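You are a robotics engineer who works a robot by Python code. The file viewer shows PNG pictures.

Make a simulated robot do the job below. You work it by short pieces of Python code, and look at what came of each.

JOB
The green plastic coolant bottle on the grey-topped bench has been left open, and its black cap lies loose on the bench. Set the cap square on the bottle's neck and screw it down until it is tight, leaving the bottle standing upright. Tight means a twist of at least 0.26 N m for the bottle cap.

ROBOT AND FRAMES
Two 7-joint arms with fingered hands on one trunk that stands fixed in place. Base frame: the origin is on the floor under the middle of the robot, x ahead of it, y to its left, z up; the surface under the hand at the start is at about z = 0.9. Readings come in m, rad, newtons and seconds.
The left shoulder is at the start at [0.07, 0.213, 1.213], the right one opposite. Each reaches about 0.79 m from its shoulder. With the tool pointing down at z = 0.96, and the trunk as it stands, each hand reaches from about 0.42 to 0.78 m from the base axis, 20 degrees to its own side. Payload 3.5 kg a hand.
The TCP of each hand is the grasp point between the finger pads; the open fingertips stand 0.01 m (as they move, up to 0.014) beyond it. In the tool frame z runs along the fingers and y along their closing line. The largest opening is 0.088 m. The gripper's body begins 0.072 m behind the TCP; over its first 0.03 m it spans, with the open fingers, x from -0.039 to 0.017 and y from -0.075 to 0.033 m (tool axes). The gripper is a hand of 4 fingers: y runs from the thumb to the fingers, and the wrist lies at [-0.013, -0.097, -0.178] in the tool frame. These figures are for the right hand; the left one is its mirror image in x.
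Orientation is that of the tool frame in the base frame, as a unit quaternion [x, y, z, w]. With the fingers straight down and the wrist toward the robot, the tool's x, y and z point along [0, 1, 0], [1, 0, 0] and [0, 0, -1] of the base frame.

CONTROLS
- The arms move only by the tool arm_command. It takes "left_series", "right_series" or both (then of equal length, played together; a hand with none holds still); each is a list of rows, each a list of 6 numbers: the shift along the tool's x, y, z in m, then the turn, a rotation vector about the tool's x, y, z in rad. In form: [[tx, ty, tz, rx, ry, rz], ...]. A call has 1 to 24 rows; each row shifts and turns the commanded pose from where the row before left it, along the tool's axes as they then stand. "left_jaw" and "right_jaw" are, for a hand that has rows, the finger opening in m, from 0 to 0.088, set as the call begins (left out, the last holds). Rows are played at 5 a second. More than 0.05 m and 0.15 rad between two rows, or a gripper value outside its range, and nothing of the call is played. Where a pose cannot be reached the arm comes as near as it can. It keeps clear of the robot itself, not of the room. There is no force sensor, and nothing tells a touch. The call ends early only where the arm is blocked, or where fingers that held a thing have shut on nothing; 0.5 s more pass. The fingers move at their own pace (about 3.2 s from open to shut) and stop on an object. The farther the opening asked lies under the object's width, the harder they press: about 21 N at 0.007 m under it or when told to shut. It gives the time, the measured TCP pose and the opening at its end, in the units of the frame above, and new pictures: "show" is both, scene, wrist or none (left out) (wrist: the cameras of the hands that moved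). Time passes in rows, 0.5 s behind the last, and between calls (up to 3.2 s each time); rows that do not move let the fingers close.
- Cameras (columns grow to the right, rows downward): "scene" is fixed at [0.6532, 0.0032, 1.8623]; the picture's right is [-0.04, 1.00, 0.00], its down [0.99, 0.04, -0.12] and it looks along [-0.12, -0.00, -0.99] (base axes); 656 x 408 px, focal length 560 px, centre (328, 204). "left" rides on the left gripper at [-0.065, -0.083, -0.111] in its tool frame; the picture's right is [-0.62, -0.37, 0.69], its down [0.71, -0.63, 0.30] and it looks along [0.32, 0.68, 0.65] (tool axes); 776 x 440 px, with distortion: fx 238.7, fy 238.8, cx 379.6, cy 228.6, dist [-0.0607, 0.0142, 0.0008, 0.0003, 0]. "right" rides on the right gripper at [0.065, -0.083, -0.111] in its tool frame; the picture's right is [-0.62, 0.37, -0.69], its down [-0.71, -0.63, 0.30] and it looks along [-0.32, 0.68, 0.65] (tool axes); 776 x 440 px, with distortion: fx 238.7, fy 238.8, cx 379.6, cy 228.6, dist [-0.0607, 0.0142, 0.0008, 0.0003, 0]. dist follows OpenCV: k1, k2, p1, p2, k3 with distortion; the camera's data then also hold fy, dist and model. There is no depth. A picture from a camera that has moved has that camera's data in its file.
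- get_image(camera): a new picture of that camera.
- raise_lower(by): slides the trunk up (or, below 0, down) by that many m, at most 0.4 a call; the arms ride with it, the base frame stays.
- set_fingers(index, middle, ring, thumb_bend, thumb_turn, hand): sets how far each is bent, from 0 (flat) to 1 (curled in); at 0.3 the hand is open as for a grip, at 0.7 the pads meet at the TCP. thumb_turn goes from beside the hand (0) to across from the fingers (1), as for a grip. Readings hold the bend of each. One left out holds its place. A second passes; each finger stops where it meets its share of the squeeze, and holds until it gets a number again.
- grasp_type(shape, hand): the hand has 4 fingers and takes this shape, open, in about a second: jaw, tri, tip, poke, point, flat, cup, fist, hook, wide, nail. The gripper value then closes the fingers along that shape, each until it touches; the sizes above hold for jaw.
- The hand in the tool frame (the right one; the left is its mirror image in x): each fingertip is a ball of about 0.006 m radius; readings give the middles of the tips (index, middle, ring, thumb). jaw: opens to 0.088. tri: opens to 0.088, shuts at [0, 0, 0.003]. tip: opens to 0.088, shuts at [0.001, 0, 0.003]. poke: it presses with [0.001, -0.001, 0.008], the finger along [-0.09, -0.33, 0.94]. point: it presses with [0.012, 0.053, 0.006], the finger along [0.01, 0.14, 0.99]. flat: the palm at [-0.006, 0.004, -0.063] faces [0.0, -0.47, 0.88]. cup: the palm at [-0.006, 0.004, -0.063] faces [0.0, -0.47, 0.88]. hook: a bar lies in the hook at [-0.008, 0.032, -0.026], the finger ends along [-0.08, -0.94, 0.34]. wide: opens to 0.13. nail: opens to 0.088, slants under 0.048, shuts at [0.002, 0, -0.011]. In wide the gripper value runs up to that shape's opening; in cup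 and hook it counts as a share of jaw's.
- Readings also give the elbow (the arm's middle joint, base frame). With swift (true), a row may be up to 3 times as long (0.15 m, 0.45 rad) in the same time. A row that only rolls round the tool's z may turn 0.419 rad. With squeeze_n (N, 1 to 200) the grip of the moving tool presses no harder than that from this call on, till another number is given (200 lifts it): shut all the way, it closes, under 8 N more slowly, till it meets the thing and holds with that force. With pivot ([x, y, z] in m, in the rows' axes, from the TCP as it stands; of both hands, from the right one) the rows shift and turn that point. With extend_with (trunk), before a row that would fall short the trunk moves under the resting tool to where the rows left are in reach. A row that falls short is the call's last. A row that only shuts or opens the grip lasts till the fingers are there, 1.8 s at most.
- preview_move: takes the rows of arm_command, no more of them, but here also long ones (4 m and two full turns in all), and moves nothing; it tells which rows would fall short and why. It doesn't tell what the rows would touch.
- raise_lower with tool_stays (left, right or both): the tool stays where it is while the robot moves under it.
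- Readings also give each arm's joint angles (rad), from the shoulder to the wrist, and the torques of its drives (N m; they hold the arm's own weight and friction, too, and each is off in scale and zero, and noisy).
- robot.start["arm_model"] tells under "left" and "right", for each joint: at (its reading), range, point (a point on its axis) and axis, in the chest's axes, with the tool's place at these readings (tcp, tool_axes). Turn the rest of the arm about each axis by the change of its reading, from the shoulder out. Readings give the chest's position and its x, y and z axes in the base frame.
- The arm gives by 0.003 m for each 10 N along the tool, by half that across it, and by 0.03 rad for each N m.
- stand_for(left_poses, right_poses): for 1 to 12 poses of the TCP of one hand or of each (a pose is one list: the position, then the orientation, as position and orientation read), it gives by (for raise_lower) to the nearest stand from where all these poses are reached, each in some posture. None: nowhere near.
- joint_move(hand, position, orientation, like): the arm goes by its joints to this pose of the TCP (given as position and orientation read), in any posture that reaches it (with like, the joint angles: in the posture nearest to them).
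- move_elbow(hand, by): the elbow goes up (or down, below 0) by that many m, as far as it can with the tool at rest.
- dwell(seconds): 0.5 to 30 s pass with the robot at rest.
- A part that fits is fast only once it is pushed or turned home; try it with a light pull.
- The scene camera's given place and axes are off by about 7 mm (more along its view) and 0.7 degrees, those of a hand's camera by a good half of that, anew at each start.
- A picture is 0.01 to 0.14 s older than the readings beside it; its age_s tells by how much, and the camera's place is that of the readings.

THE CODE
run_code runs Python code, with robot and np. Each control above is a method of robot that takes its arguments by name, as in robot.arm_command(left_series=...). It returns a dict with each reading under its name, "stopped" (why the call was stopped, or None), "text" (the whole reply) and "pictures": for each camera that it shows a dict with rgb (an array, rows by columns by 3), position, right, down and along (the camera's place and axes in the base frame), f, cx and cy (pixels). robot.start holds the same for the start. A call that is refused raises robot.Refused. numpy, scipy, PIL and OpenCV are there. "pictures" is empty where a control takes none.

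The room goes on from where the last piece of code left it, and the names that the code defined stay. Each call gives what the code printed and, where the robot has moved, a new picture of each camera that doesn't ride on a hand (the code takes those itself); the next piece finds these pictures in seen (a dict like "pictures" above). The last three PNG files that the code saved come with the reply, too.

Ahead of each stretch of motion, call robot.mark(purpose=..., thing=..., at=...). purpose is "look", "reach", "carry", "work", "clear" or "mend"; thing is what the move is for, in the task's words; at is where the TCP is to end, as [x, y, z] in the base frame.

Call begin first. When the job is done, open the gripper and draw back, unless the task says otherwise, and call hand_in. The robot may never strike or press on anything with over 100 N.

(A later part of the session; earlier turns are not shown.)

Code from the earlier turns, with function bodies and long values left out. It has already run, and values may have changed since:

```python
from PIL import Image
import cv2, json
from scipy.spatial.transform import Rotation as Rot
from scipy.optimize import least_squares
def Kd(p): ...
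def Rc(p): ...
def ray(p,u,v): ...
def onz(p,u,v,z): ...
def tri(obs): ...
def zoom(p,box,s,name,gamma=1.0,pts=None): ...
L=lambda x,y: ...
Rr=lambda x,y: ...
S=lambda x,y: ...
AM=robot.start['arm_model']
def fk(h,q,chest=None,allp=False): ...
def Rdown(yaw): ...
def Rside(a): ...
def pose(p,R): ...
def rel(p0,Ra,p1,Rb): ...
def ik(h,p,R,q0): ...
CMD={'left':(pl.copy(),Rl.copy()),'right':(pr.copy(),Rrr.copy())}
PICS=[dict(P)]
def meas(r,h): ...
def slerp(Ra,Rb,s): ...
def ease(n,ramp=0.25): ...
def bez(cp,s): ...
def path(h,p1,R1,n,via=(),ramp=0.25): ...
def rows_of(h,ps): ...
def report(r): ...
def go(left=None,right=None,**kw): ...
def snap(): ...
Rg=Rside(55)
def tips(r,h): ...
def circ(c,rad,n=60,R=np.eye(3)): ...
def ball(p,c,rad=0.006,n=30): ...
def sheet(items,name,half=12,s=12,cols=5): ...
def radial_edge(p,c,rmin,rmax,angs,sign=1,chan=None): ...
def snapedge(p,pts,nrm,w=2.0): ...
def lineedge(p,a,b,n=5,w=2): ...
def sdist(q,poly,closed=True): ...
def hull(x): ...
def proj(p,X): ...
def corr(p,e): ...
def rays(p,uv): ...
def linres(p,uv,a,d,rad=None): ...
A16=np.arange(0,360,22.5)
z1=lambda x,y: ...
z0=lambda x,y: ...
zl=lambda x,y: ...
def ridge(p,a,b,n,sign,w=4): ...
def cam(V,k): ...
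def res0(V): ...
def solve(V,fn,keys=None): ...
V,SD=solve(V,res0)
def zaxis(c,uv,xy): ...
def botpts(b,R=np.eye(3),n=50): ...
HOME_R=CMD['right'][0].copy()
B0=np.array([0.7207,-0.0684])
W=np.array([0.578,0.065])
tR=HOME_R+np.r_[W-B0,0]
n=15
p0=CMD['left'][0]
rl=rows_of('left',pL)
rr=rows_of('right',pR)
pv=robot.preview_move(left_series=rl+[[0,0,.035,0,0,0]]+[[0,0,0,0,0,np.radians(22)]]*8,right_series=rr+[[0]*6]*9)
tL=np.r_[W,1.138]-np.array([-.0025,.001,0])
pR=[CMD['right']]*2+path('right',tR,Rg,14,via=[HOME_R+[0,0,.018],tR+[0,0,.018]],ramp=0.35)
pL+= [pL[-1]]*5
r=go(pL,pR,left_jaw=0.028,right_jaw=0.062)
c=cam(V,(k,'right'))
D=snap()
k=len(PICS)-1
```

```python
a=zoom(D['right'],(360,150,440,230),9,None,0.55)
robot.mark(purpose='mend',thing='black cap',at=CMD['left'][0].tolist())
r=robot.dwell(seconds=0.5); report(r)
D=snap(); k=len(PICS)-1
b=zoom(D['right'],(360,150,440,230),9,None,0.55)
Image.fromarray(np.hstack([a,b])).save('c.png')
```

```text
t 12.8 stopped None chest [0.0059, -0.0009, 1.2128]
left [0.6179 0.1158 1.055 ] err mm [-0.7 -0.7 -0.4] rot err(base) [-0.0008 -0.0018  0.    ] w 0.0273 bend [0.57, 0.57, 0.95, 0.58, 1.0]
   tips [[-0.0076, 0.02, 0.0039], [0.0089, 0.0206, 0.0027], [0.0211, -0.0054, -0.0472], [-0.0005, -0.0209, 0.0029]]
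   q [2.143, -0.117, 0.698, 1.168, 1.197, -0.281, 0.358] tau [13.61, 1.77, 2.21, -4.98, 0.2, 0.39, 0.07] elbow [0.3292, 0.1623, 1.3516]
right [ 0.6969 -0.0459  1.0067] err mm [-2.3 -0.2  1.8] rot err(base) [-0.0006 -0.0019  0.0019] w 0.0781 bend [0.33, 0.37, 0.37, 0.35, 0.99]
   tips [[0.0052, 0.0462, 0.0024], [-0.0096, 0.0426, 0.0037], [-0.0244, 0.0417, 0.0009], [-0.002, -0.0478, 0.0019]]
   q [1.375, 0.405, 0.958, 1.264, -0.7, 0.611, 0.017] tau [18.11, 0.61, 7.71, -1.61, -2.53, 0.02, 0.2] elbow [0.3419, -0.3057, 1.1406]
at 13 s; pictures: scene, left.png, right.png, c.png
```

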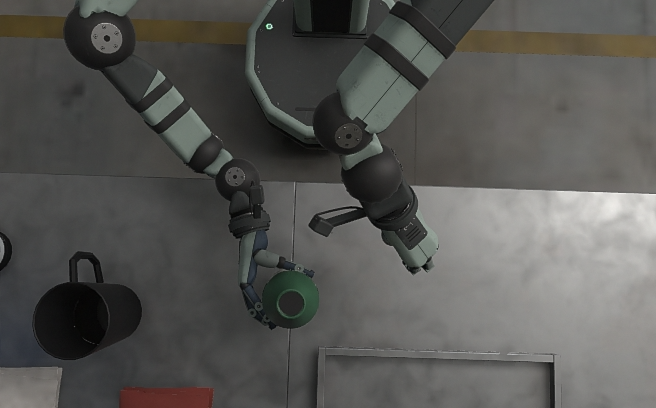

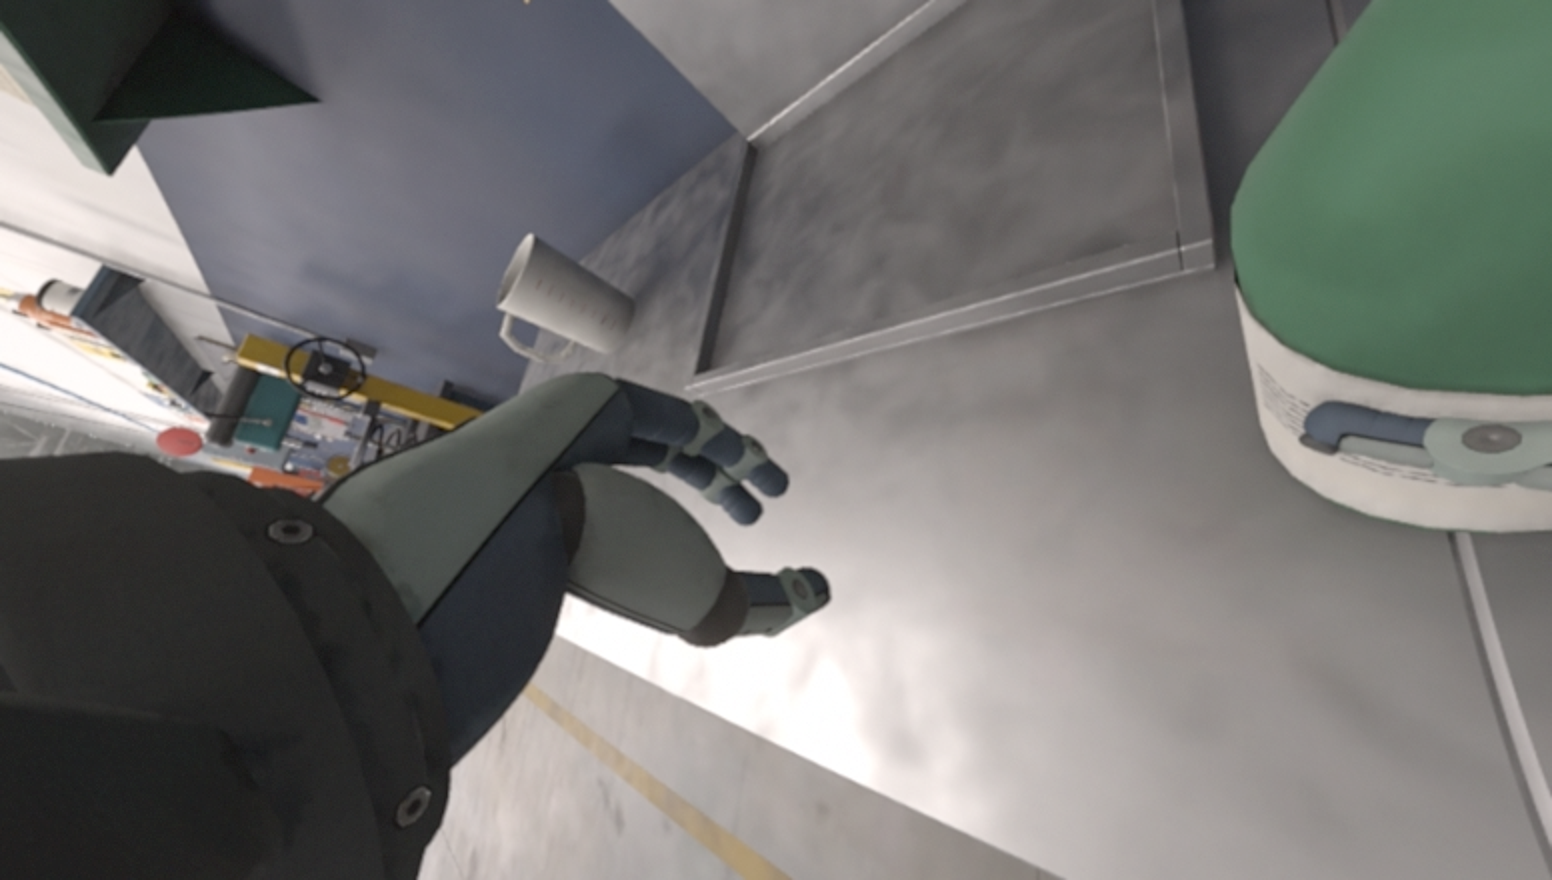

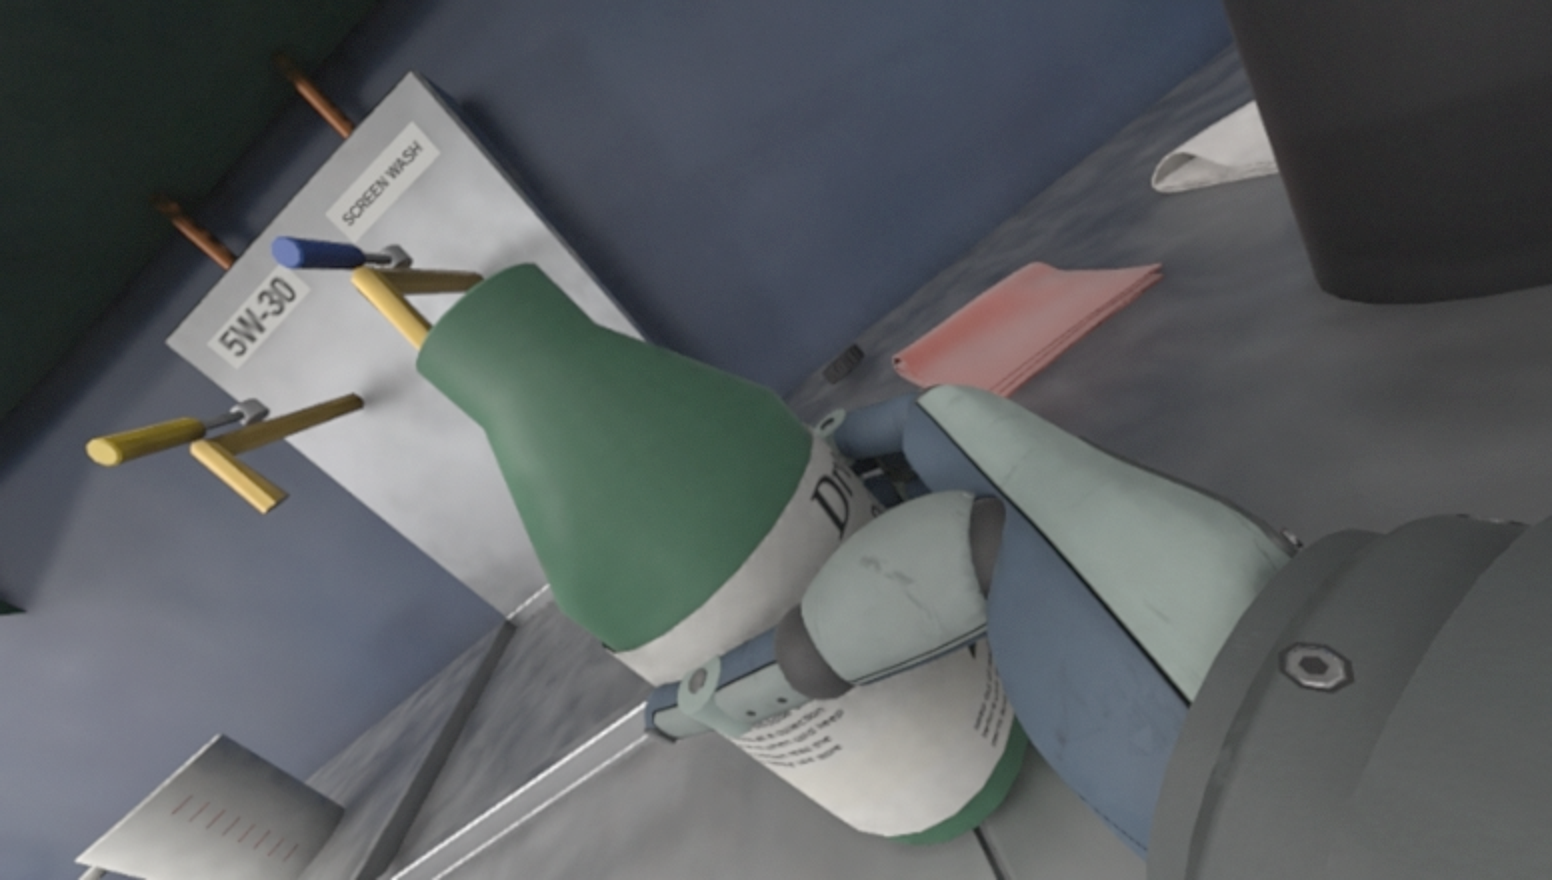

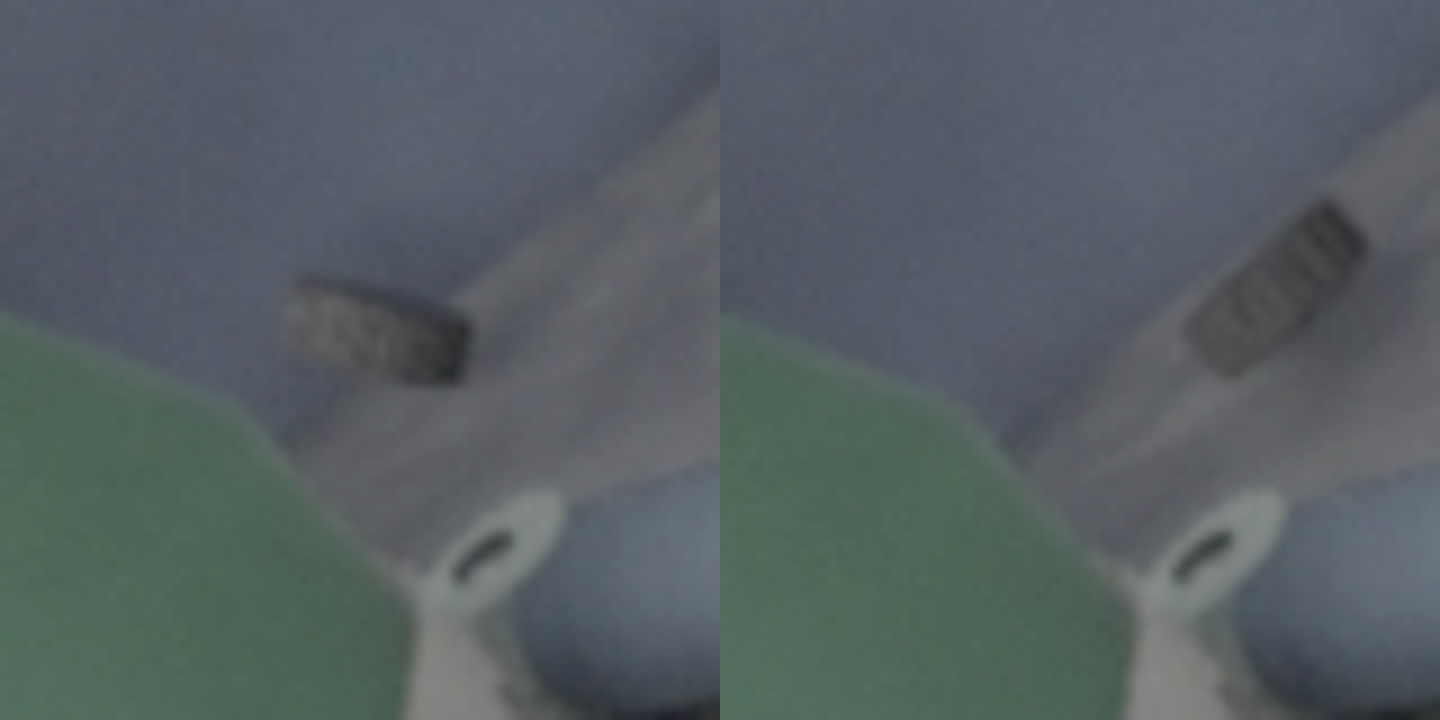

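```python
c=cam(V,(k,'right'))
f=lambda x,y:(360+(x-720)/9,150+y/9)
o,w1=ray(c,*f(1205,355));_,w2=ray(c,*f(1352,222)); d=0.0482/np.linalg.norm(w1-w2); print(d,o+d*(w1+w2)/2)
print('bottom front',onz(c,*f(1305,320),.9005))
print('wall',onz(c,*f(1420,105),.9005),onz(c,*f(1060,420),.9005),onz(c,610,26,.9005))
c0=cam(V,(0,'right'))
for q in [(317.5,171),(360,214),(350,146.5),(380,187)]: print('red',onz(c0,*q,.91))
cs=cam(V,(0,'scene'))
for q in [(213,388),(121,389),(62,368),(0,367),(12,250)]: print('scene',onz(cs,*q,.91))
zoom(PICS[0]['right'],(290,90,680,440),4,'a.png',0.5)
zoom(PICS[0]['left'],(160,250,480,440),5,'b.png',0.6)
zoom(PICS[0]['scene'],(0,215,240,408),6,'c.png',0.45)
```

```text
0.5521702066949888 [ 1.09425971 -0.14969896  0.91544235]
bottom front [ 1.10715816 -0.1522886   0.9005    ]
wall [ 1.20066183 -0.22735519  0.9005    ] [ 1.17593795 -0.0874933   0.9005    ] [ 1.19862437 -0.75906011  0.9005    ]
red [ 0.84196084 -0.17179827  0.91      ]
red [ 0.85428513 -0.32180429  0.91      ]
red [ 1.00451958 -0.17833039  0.91      ]
red [ 0.99499995 -0.32351233  0.91      ]
scene [ 0.85225611 -0.17141016  0.91      ]
scene [ 0.85888846 -0.32308695  0.91      ]
scene [ 0.82843795 -0.42329734  0.91      ]
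scene [ 0.83024759 -0.52586113  0.91      ]
scene [ 0.63667235 -0.52553623  0.91      ]
at 13 s; pictures: a.png, b.png, c.png
```

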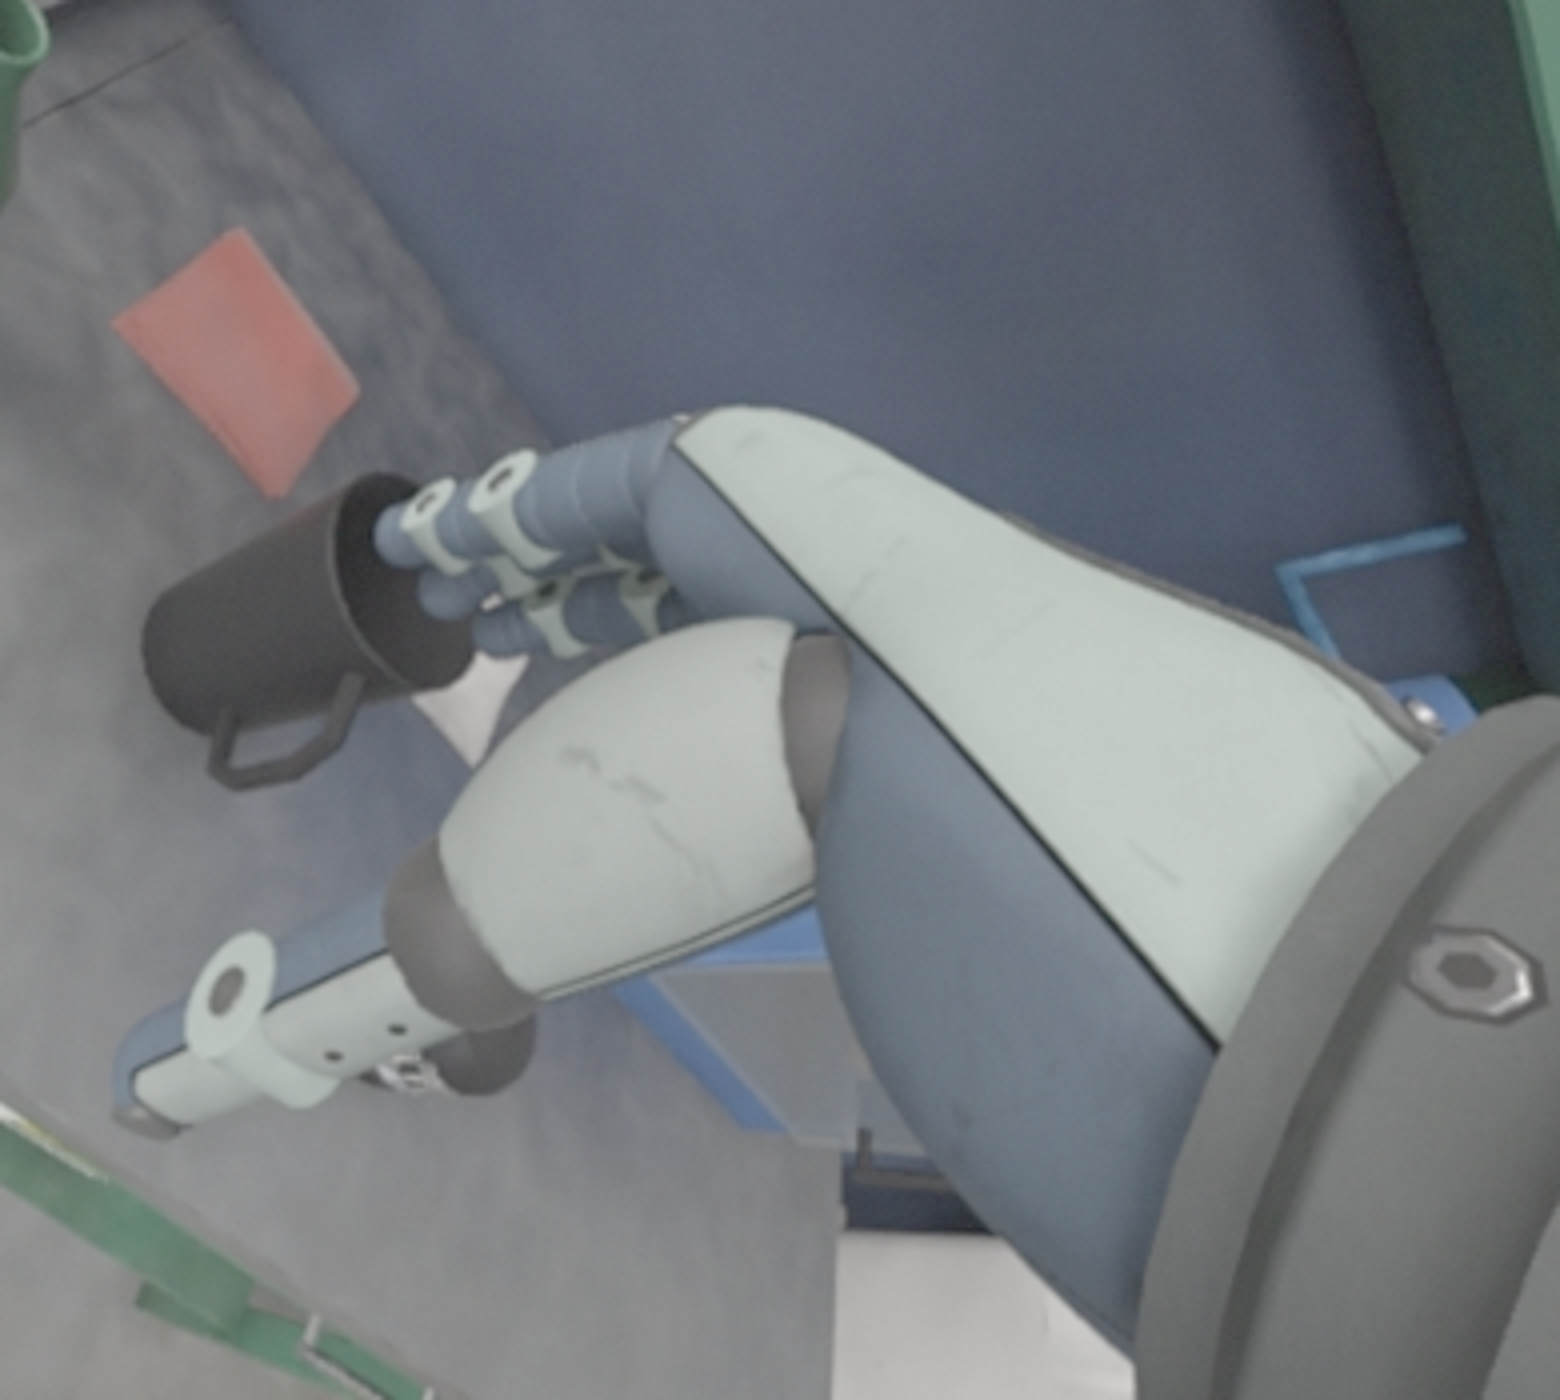

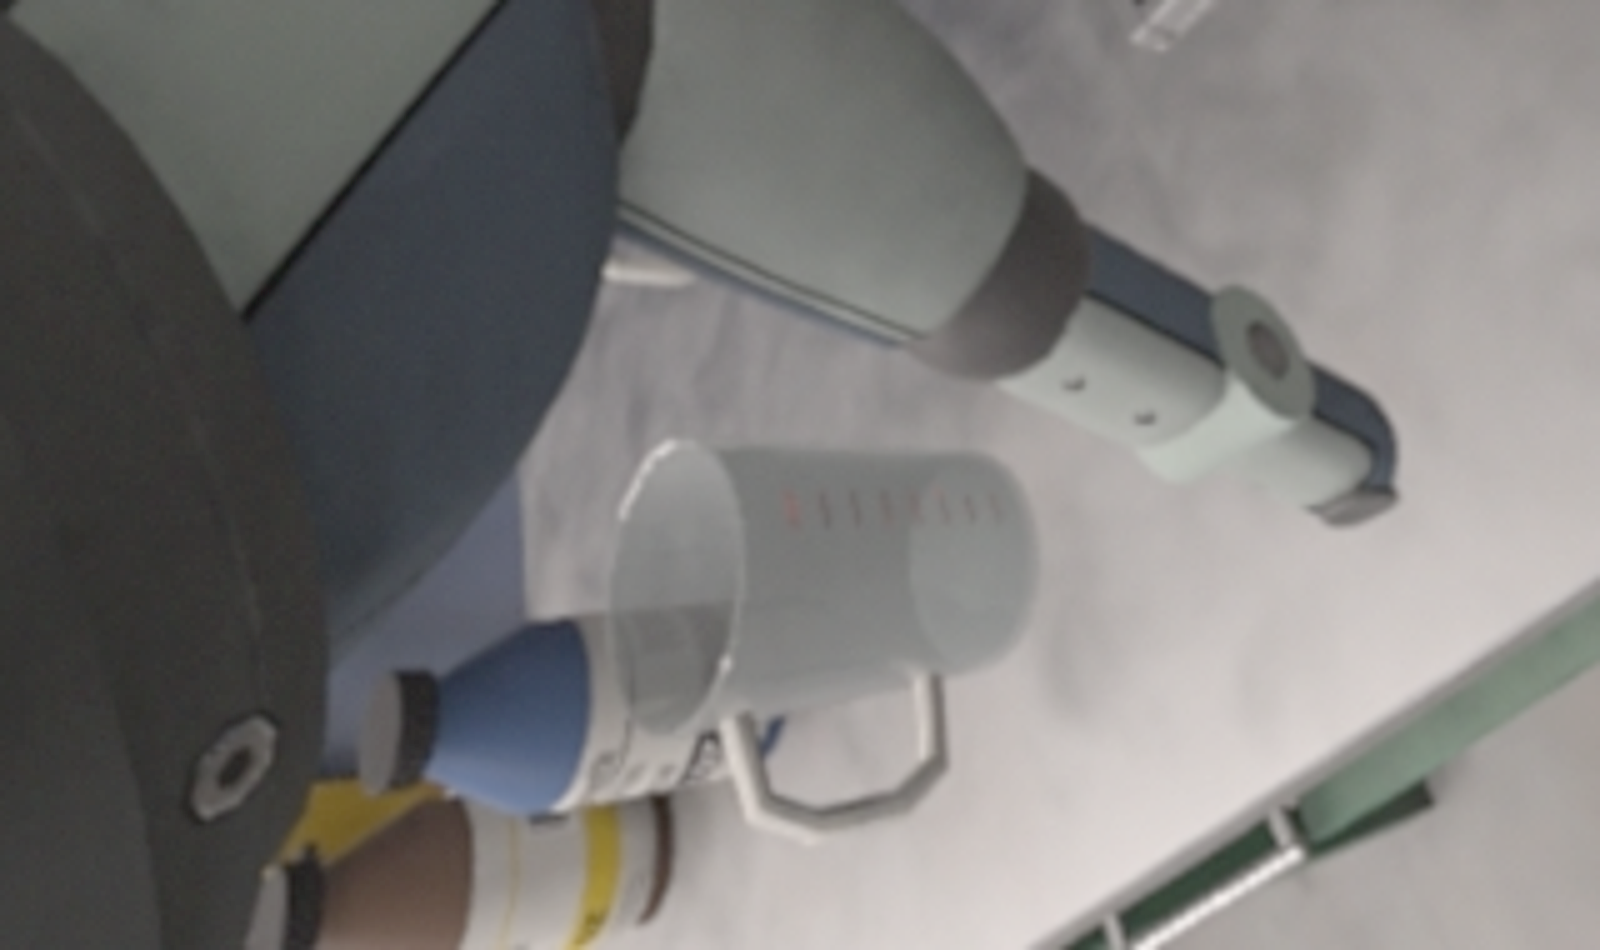

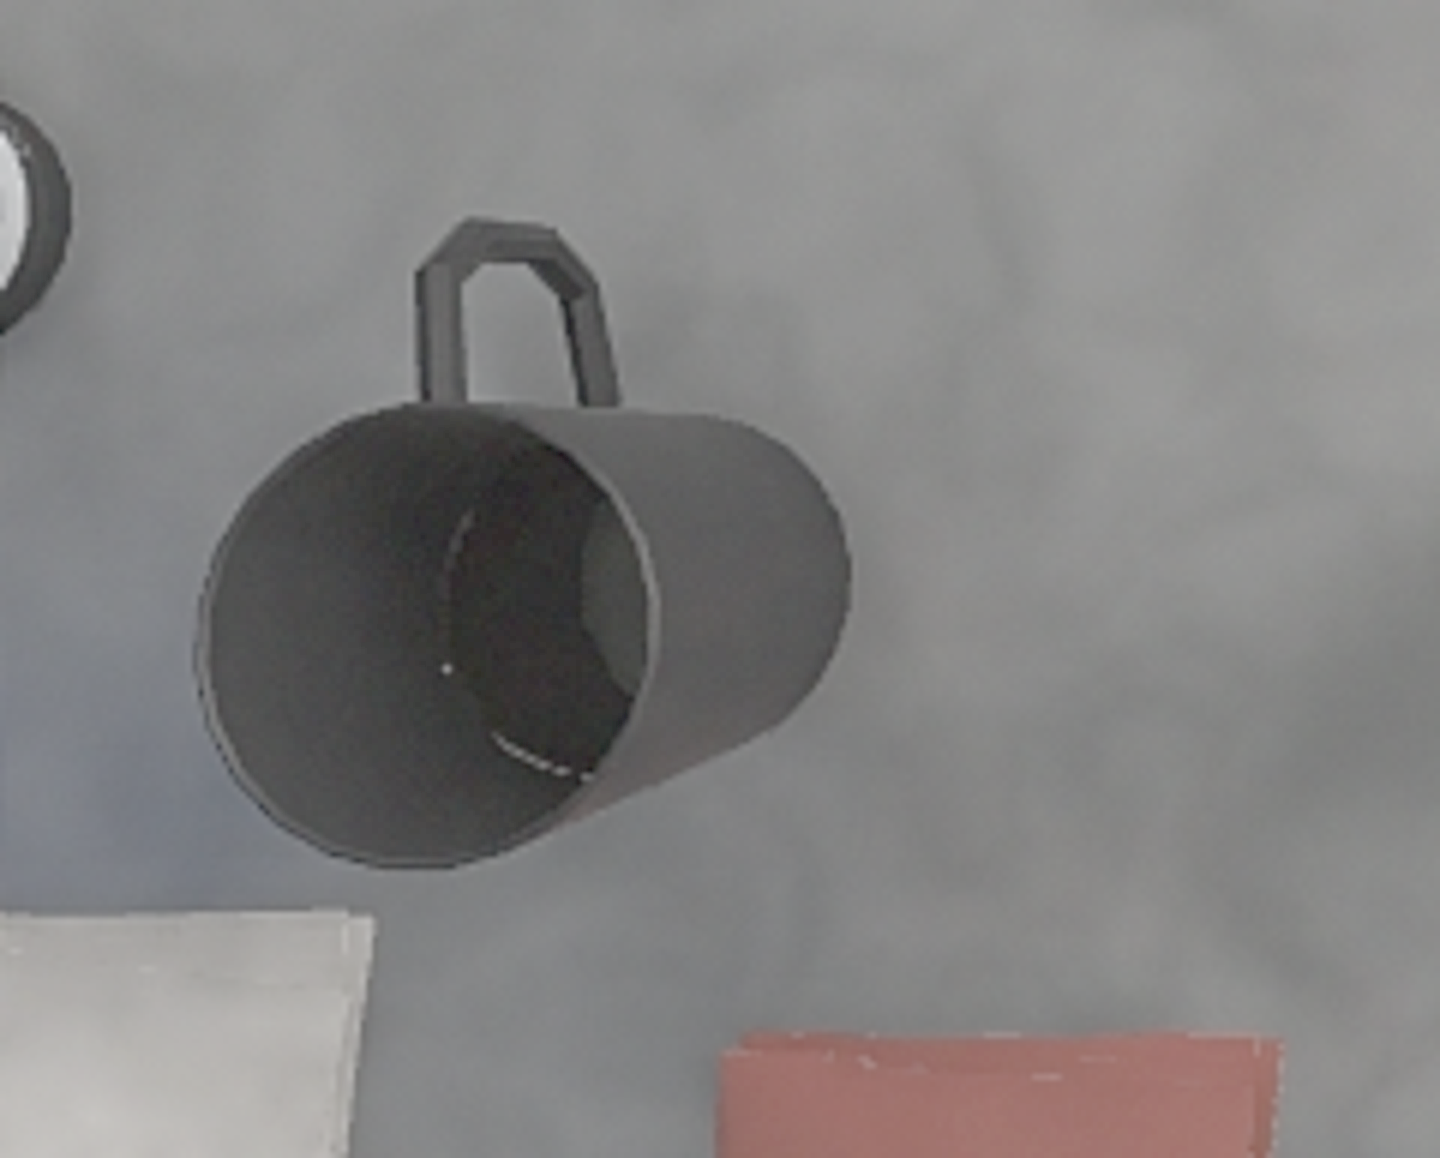

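```python
cl=cam(V,(0,'left')); zb=lambda x,y:(160+x/5,250+y/5)
def bird(c,z,xr,yr,res=0.001,g=0.6):
    xs=np.arange(*xr,res);ys=np.arange(*yr,res);X,Y=np.meshgrid(xs,ys,indexing='ij')
    Pw=np.c_[X.ravel(),Y.ravel(),np.full(X.size,z)];uv=proj(c,Pw);uv[(Pw-c['position'])@c['along']<0.01]=-10
    uv=(uv-.5).reshape(*X.shape,2).astype(np.float32)
    return (255*(cv2.remap(c['rgb'],uv[...,0],uv[...,1],cv2.INTER_CUBIC)/255.)**g).astype(np.uint8)
b=[onz(cl,*zb(*q),.9005) for q in [(1040,570),(910,550),(975,455),(965,672)]];print(np.round(b,3)); jc=np.mean(b,0)
zz=zaxis(cl,zb(678,585),jc[:2]);print('jug',jc,zz,np.linalg.norm(onz(cl,*zb(680,440),zz[0])-onz(cl,*zb(668,732),zz[0])))
for nm,edge,top,e1,e2 in [('blue',(785,725),(378,732),(385,672),(372,795)),('brown',(668,860),(262,920),(275,870),(255,980))]:
    e=onz(cl,*zb(*edge),.9005); u=e-cl['position'];u[2]=0;u/=np.linalg.norm(u); o,w=ray(cl,*zb(*top))
    dist=np.linalg.norm((e-o)[:2])+0.04; X=o+w*dist/np.linalg.norm(w[:2]); print(nm,e,X,np.linalg.norm(onz(cl,*zb(*e1),X[2])-onz(cl,*zb(*e2),X[2])))
za=lambda x,y:(290+x/4,90+y/4)
for q in [(358,1078),(410,1072),(480,1050),(535,1040)]: print('gauge',onz(c0,*za(*q),.91))
# reach
rg=np.array(AM['right']['range'])
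from scipy.optimize import minimize
best=None
for i in range(10):
    s=minimize(lambda q:np.linalg.norm(fk('right',q,[0.003,0,1.0])[0]-[1.11,-.15,.95]),np.random.uniform(rg[:,0],rg[:,1])*.3+[1.5,0,0,0,0,0,0],bounds=rg)
    if best is None or s.fun<best.fun: best=s
print(best.fun,best.x,fk('right',best.x,[0.003,0,1.0]))
```

```text
[[0.624 0.588 0.9  ]
 [0.676 0.67  0.9  ]
 [0.69  0.605 0.9  ]
 [0.609 0.656 0.9  ]]
jug [0.64966259 0.62994019 0.9005    ] (np.float64(1.0561109499336223), np.float64(0.001050694049212457)) 0.10629406507160645
blue [0.64800882 0.80444107 0.9005    ] [0.68245221 0.8348977  1.09594298] 0.04914494714994795
brown [0.63210039 0.9406057  0.9005    ] [0.65486632 0.97607321 1.0976521 ] 0.0429395078966716
gauge [ 0.59677983 -0.55663487  0.91      ]
gauge [ 0.61928803 -0.59279239  0.91      ]
gauge [ 0.66062678 -0.64438669  0.91      ]
gauge [ 0.69393887 -0.69320234  0.91      ]
0.24841264663190557 [ 1.59609315e+00  4.11844935e-03  7.21813653e-01  1.95759744e-01
  6.51168086e-05  2.57475372e-01 -4.00784310e-01] (array([ 0.86232661, -0.16497597,  0.96193538]), array([[ 0.02007454,  0.53421229,  0.84513081],
       [ 0.94830086, -0.27797093,  0.15318044],
       [ 0.31674016,  0.7983607 , -0.51217309]]))
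at 13 s; pictures: none, as the robot has not moved
```

```python
print(k,len(PICS))
D=PICS[k]
h2=lambda x,y:(x/2,y/2)
ob={'rim':{'scene':radial_edge(D['scene'],(291,304.3),13.3,16.5,A16,-1),'right':snapedge(D['right'],np.array([h2(*q) for q in [(420,345),(440,316),(470,290),(500,270),(520,264)]]),np.array([-.6,-.8]))},
'neck':{'right':np.vstack([lineedge(D['right'],h2(428,375),h2(478,420),3),lineedge(D['right'],h2(545,273),h2(585,316),3)])},
'body':{'right':np.vstack([lineedge(D['right'],h2(615,660),h2(645,684),2),lineedge(D['right'],h2(745,752),h2(845,823),4)]),'left':lineedge(D['left'],h2(1238,300),h2(1263,420),4)},
'sh':{'scene':radial_edge(D['scene'],(290.5,300),26,31,[0,20,40,60,80,100,200,220,240,260,340],1)},
'lab':{'right':snapedge(D['right'],np.array([h2(*q) for q in [(640,646),(700,607),(750,555),(790,497)]]),np.array([.7,.7])),'left':snapedge(D['left'],np.array([h2(*q) for q in [(1280,345),(1340,373),(1420,390),(1520,394)]]),np.array([-.2,1.]))}}
def fitbot(ob,k,x0):
    C={c:cam(V,(k,c)) for c in ('scene','left','right')}
    def f(x):
        R=Rot.from_rotvec([x[3],x[4],0]).as_matrix();a=R[:,2];o=[]
        for nm,z,rr in [('rim',.194,.0197),('sh',.1293,.042),('lab',.1135,.0424)]:
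            for c,q in ob.get(nm,{}).items(): o.append(sdist(q,proj(C[c],circ(x[:3]+a*z,rr,90,R))))
        for nm,rr in [('neck',.0197),('body',.0425)]:
            for c,q in ob.get(nm,{}).items(): o.append(linres(C[c],q,x[:3],a,rr))
        return np.concatenate(o)
    s=least_squares(f,x0,loss='soft_l1',x_scale=.003); return s.x,s.fun
xb,ff=fitbot(ob,k,[.695,-.047,.91,0,0]);print(xb,np.round(ff,1))
for q in [(475,765),(528,660),(415,698)]: print('white rag',onz(c0,*za(*q),.905))
for q in [(610,1000),(745,1130),(835,1390),(840,1160)]: print('blue/edge',onz(c0,*za(*q),.9005))
print('black bottle shoulder',zaxis(c0,za(490,1050),[.636,-.567]))
```

```text
6 7
[ 0.69174812 -0.04997974  0.91159479 -0.07225893  0.04077167] [-0.4 -0.7 -0.8 -1.  -0.9 -0.6 -0.1  0.1  0.4  0.6  1.3  1.1  0.8  0.4
  0.  -0.3  1.   0.4 -0.   1.5  1.8 -1.1 -1.1 -0.9 -0.6 -0.6 -0.5  0.9
  0.   0.5  0.4 -0.4 -0.3 -0.2 -0.7 -0.7 -2.1 -2.2 -2.1 -2.1  0.6  0.9
  0.8 -0.7 -0.6 -0.7  0.8  0.8  0.6  0.7  0.6  0.4 -1.6 -0.2 -0.   0.3]
white rag [ 0.82782223 -0.56259987  0.905     ]
white rag [ 0.94983555 -0.57784168  0.905     ]
white rag [ 0.82807113 -0.48977412  0.905     ]
blue/edge [ 0.77182356 -0.77795608  0.9005    ]
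blue/edge [ 0.77965831 -1.00094577  0.9005    ]
blue/edge [ 0.65357739 -1.19710406  0.9005    ]
blue/edge [ 0.8400111  -1.19025514  0.9005    ]
black bottle shoulder (np.float64(0.9822598359714166), np.float64(0.012872035699341505))
at 13 s; pictures: none, as the robot has not moved
```

```python
for h in ('left','right'): CMD[h]=meas(r,h)
p,R=CMD['right']; dR=Rot.from_rotvec([-xb[3],-xb[4],0]).as_matrix()
tR=np.r_[W,.9005]+dR@(p-xb[:3]); 
pR=[CMD['right']]*2+path('right',tR,dR@R,12,via=[p+[-.03,.03,.003],tR+[0,0,.016]],ramp=0.35)
p0=CMD['left'][0]
pL=path('left',[.56,.34,1.17],Rdown(44),9,via=[p0+[0,.03,.12]],ramp=0.25); pL+=[pL[-1]]*5
robot.mark(purpose='mend',thing='green coolant bottle',at=tR.tolist())
r=go(pL,pR)
D=snap(); k=len(PICS)-1
c=cam(V,(k,'scene'))
zoom(D['scene'],(250,150,430,290),6,'c.png',0.6,proj(c,botpts([*W,.9005])))
zoom(D['right'],(0,0,776,440),2,'right.png',0.6,proj(cam(V,(k,'right')),botpts([*W,.9005])))
```

```text
t 16.6 stopped None chest [0.0045, 0.0005, 1.2102]
left [0.5596 0.34   1.1691] err mm [-0.4  0.  -0.9] rot err(base) [-0.0016 -0.0037  0.0017] w 0.0273 bend [0.57, 0.57, 0.95, 0.58, 1.0]
   tips [[-0.0076, 0.02, 0.0039], [0.0089, 0.0206, 0.0027], [0.0211, -0.0054, -0.0472], [-0.0005, -0.0209, 0.0029]]
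   q [2.585, 0.468, 0.546, 1.567, 1.173, -0.211, 0.007] tau [10.33, -4.03, 4.2, -4.68, -0.03, 0.4, 0.11] elbow [0.2353, 0.3334, 1.4282]
right [0.5808 0.0644 0.9956] err mm [ 1.5  2.2 -0.2] rot err(base) [-0.0088 -0.0043 -0.001 ] w 0.0781 bend [0.33, 0.37, 0.38, 0.35, 0.98]
   tips [[0.0052, 0.0462, 0.0024], [-0.0096, 0.0426, 0.0037], [-0.0226, 0.0428, 0.0013], [0.0001, -0.0478, 0.0019]]
   q [1.269, 0.152, 0.822, 1.456, -1.251, 0.951, -0.433] tau [12.38, -0.44, 4.84, 0.46, -0.8, -0.3, 0.08] elbow [0.347, -0.2362, 1.1033]
at 17 s; pictures: scene, left.png, c.png, right.png
```

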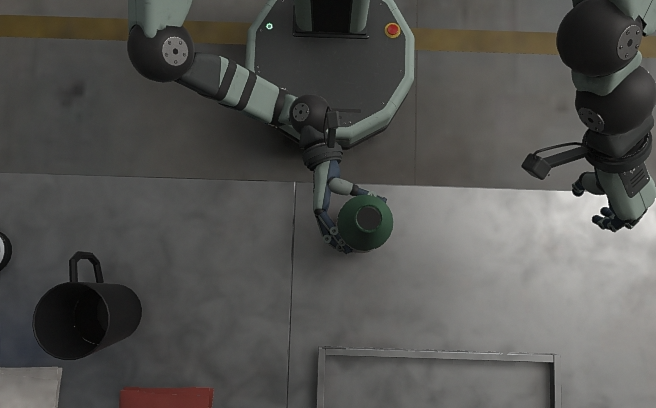

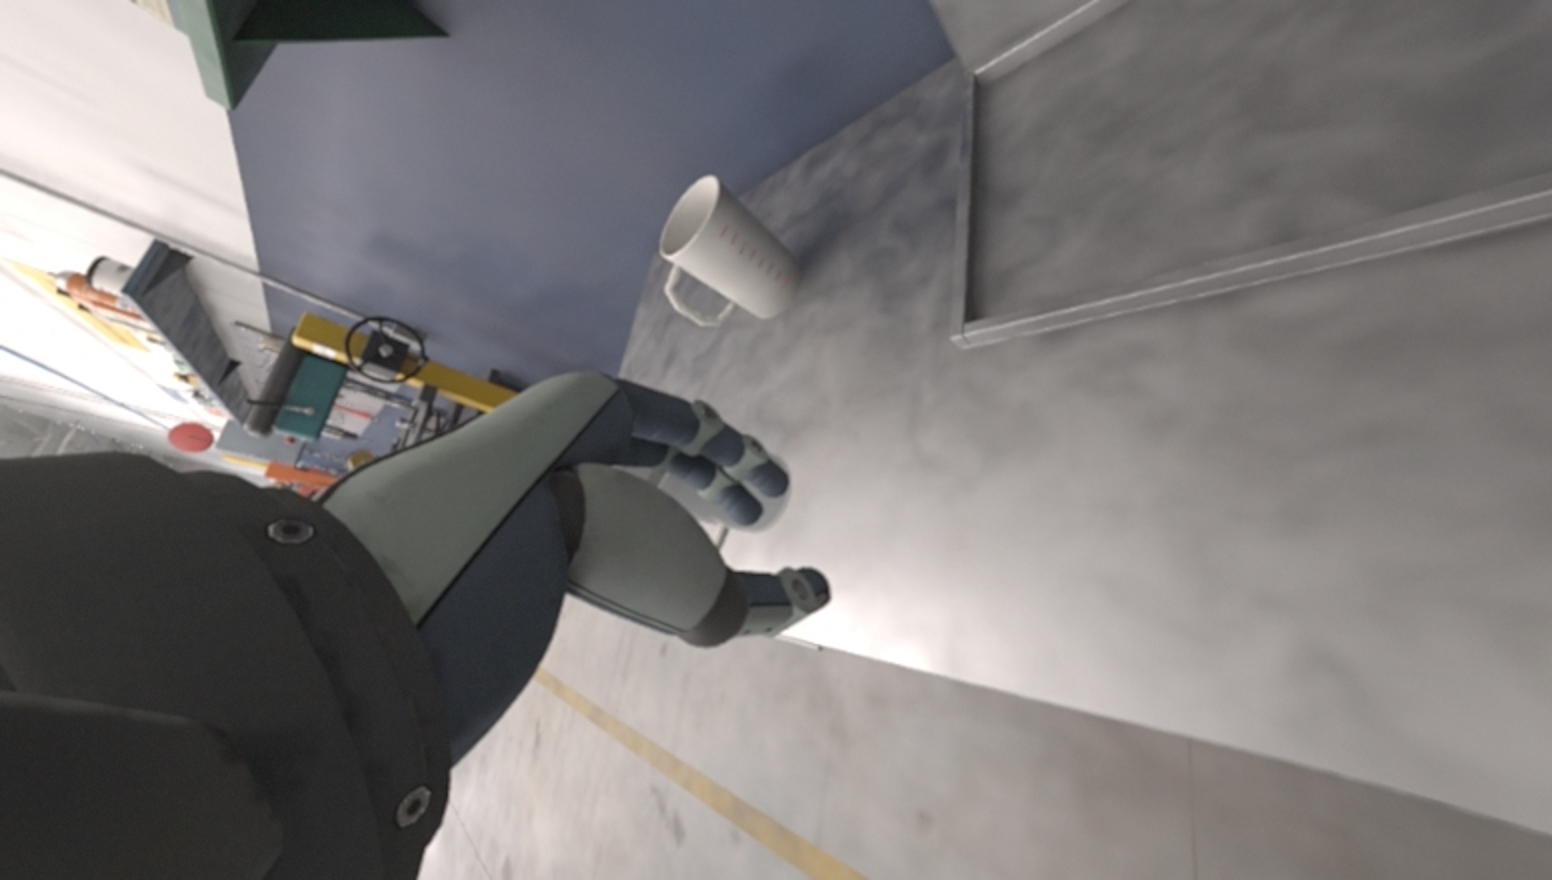

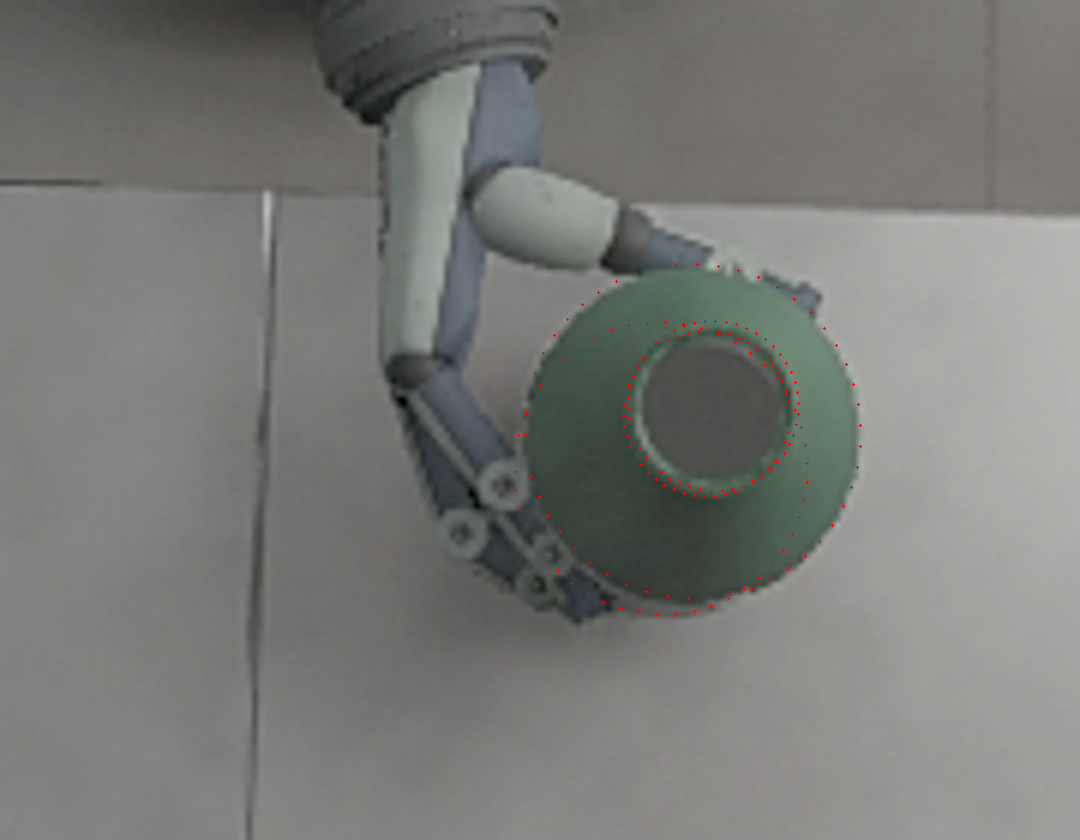

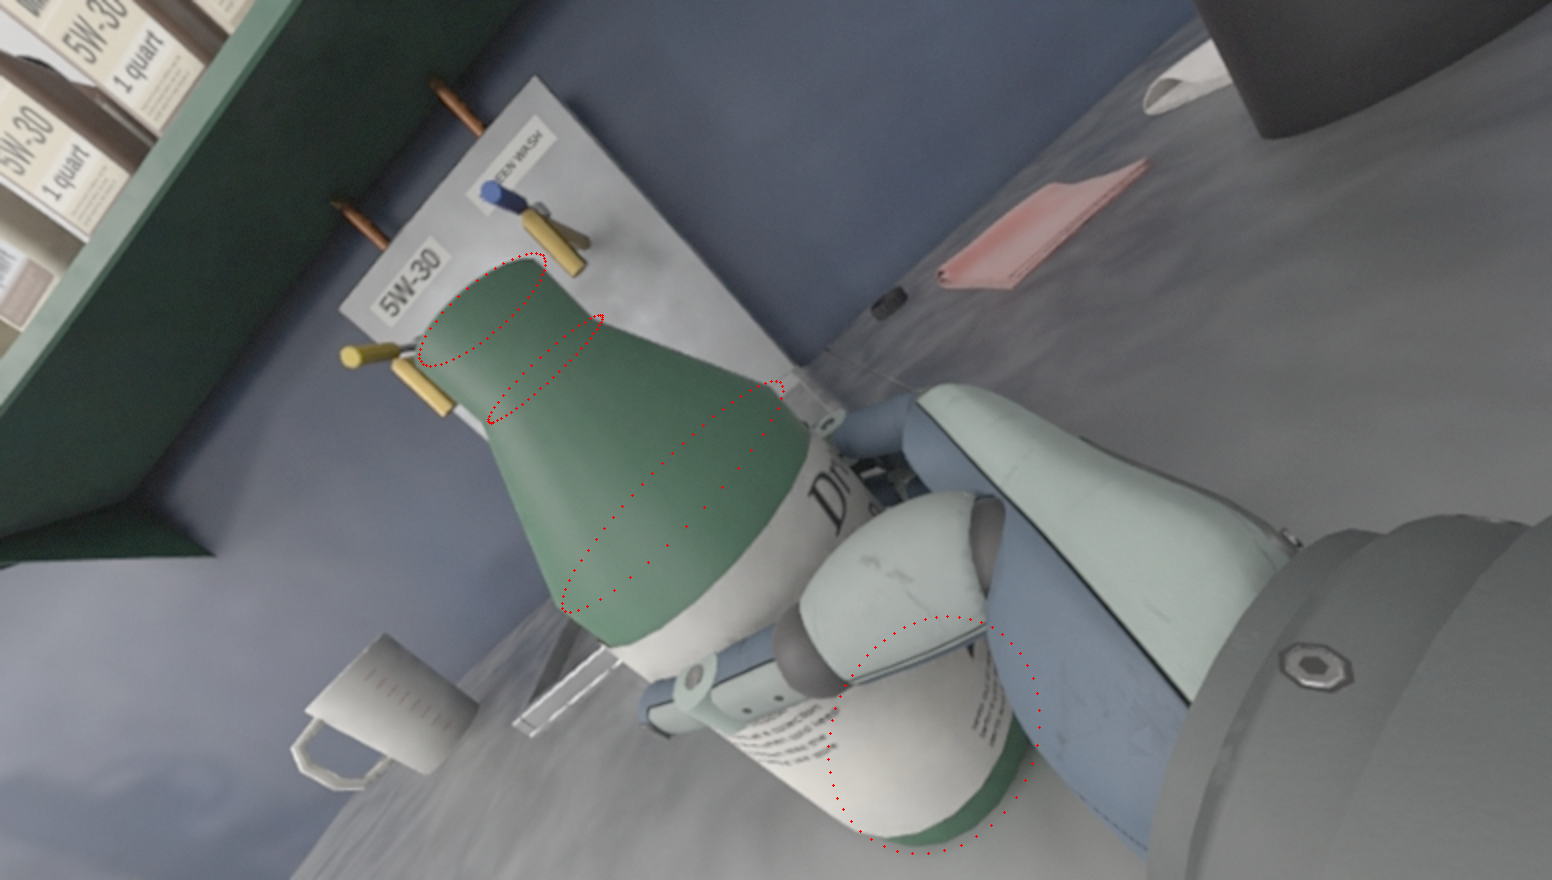

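```python
c6=cam(V,(6,'right'));c7=cam(V,(7,'right'))
print(tri([(c6,*f(1277,288)),(c7,444.6,151.8)]))
print(onz(c7,444.6,151.8,.9092),onz(c6,*f(1277,288),.9092))
zoom(c7,(410,20,660,190),6,'a.png',0.6)
for nm,a,b in [('red far-left',(894,360),(938,277)),('red far right',(1035,263),(1050,183)),('red near right',(1161,265),(1146,160)),('white',(1152,185),(1145,108))]:
    print(nm,tri([(c6,*h2(*a)),(c7,*h2(*b))]))
```

```text
(array([ 1.17585692, -0.16007201,  0.89040681]), [np.float64(0.0007617674928461243), np.float64(0.0007617674928460346)])
[ 1.09072268 -0.13930493  0.9092    ] [ 1.11606581 -0.15236468  0.9092    ]
red far-left (array([ 1.01011377, -0.18006746,  0.91309729]), [np.float64(0.0004139621409095397), np.float64(0.0004139621409092695)])
red far right (array([ 0.97519144, -0.31675029,  0.91709026]), [np.float64(0.00035744533718133723), np.float64(0.00035744533718137615)])
red near right (array([ 0.86210061, -0.32149297,  0.9067749 ]), [np.float64(0.001820269874952907), np.float64(0.0018202698749529378)])
white (array([ 0.95543923, -0.41743258,  0.91558969]), [np.float64(0.00033408845901437573), np.float64(0.0003340884590143479)])
at 17 s; pictures: a.png
```

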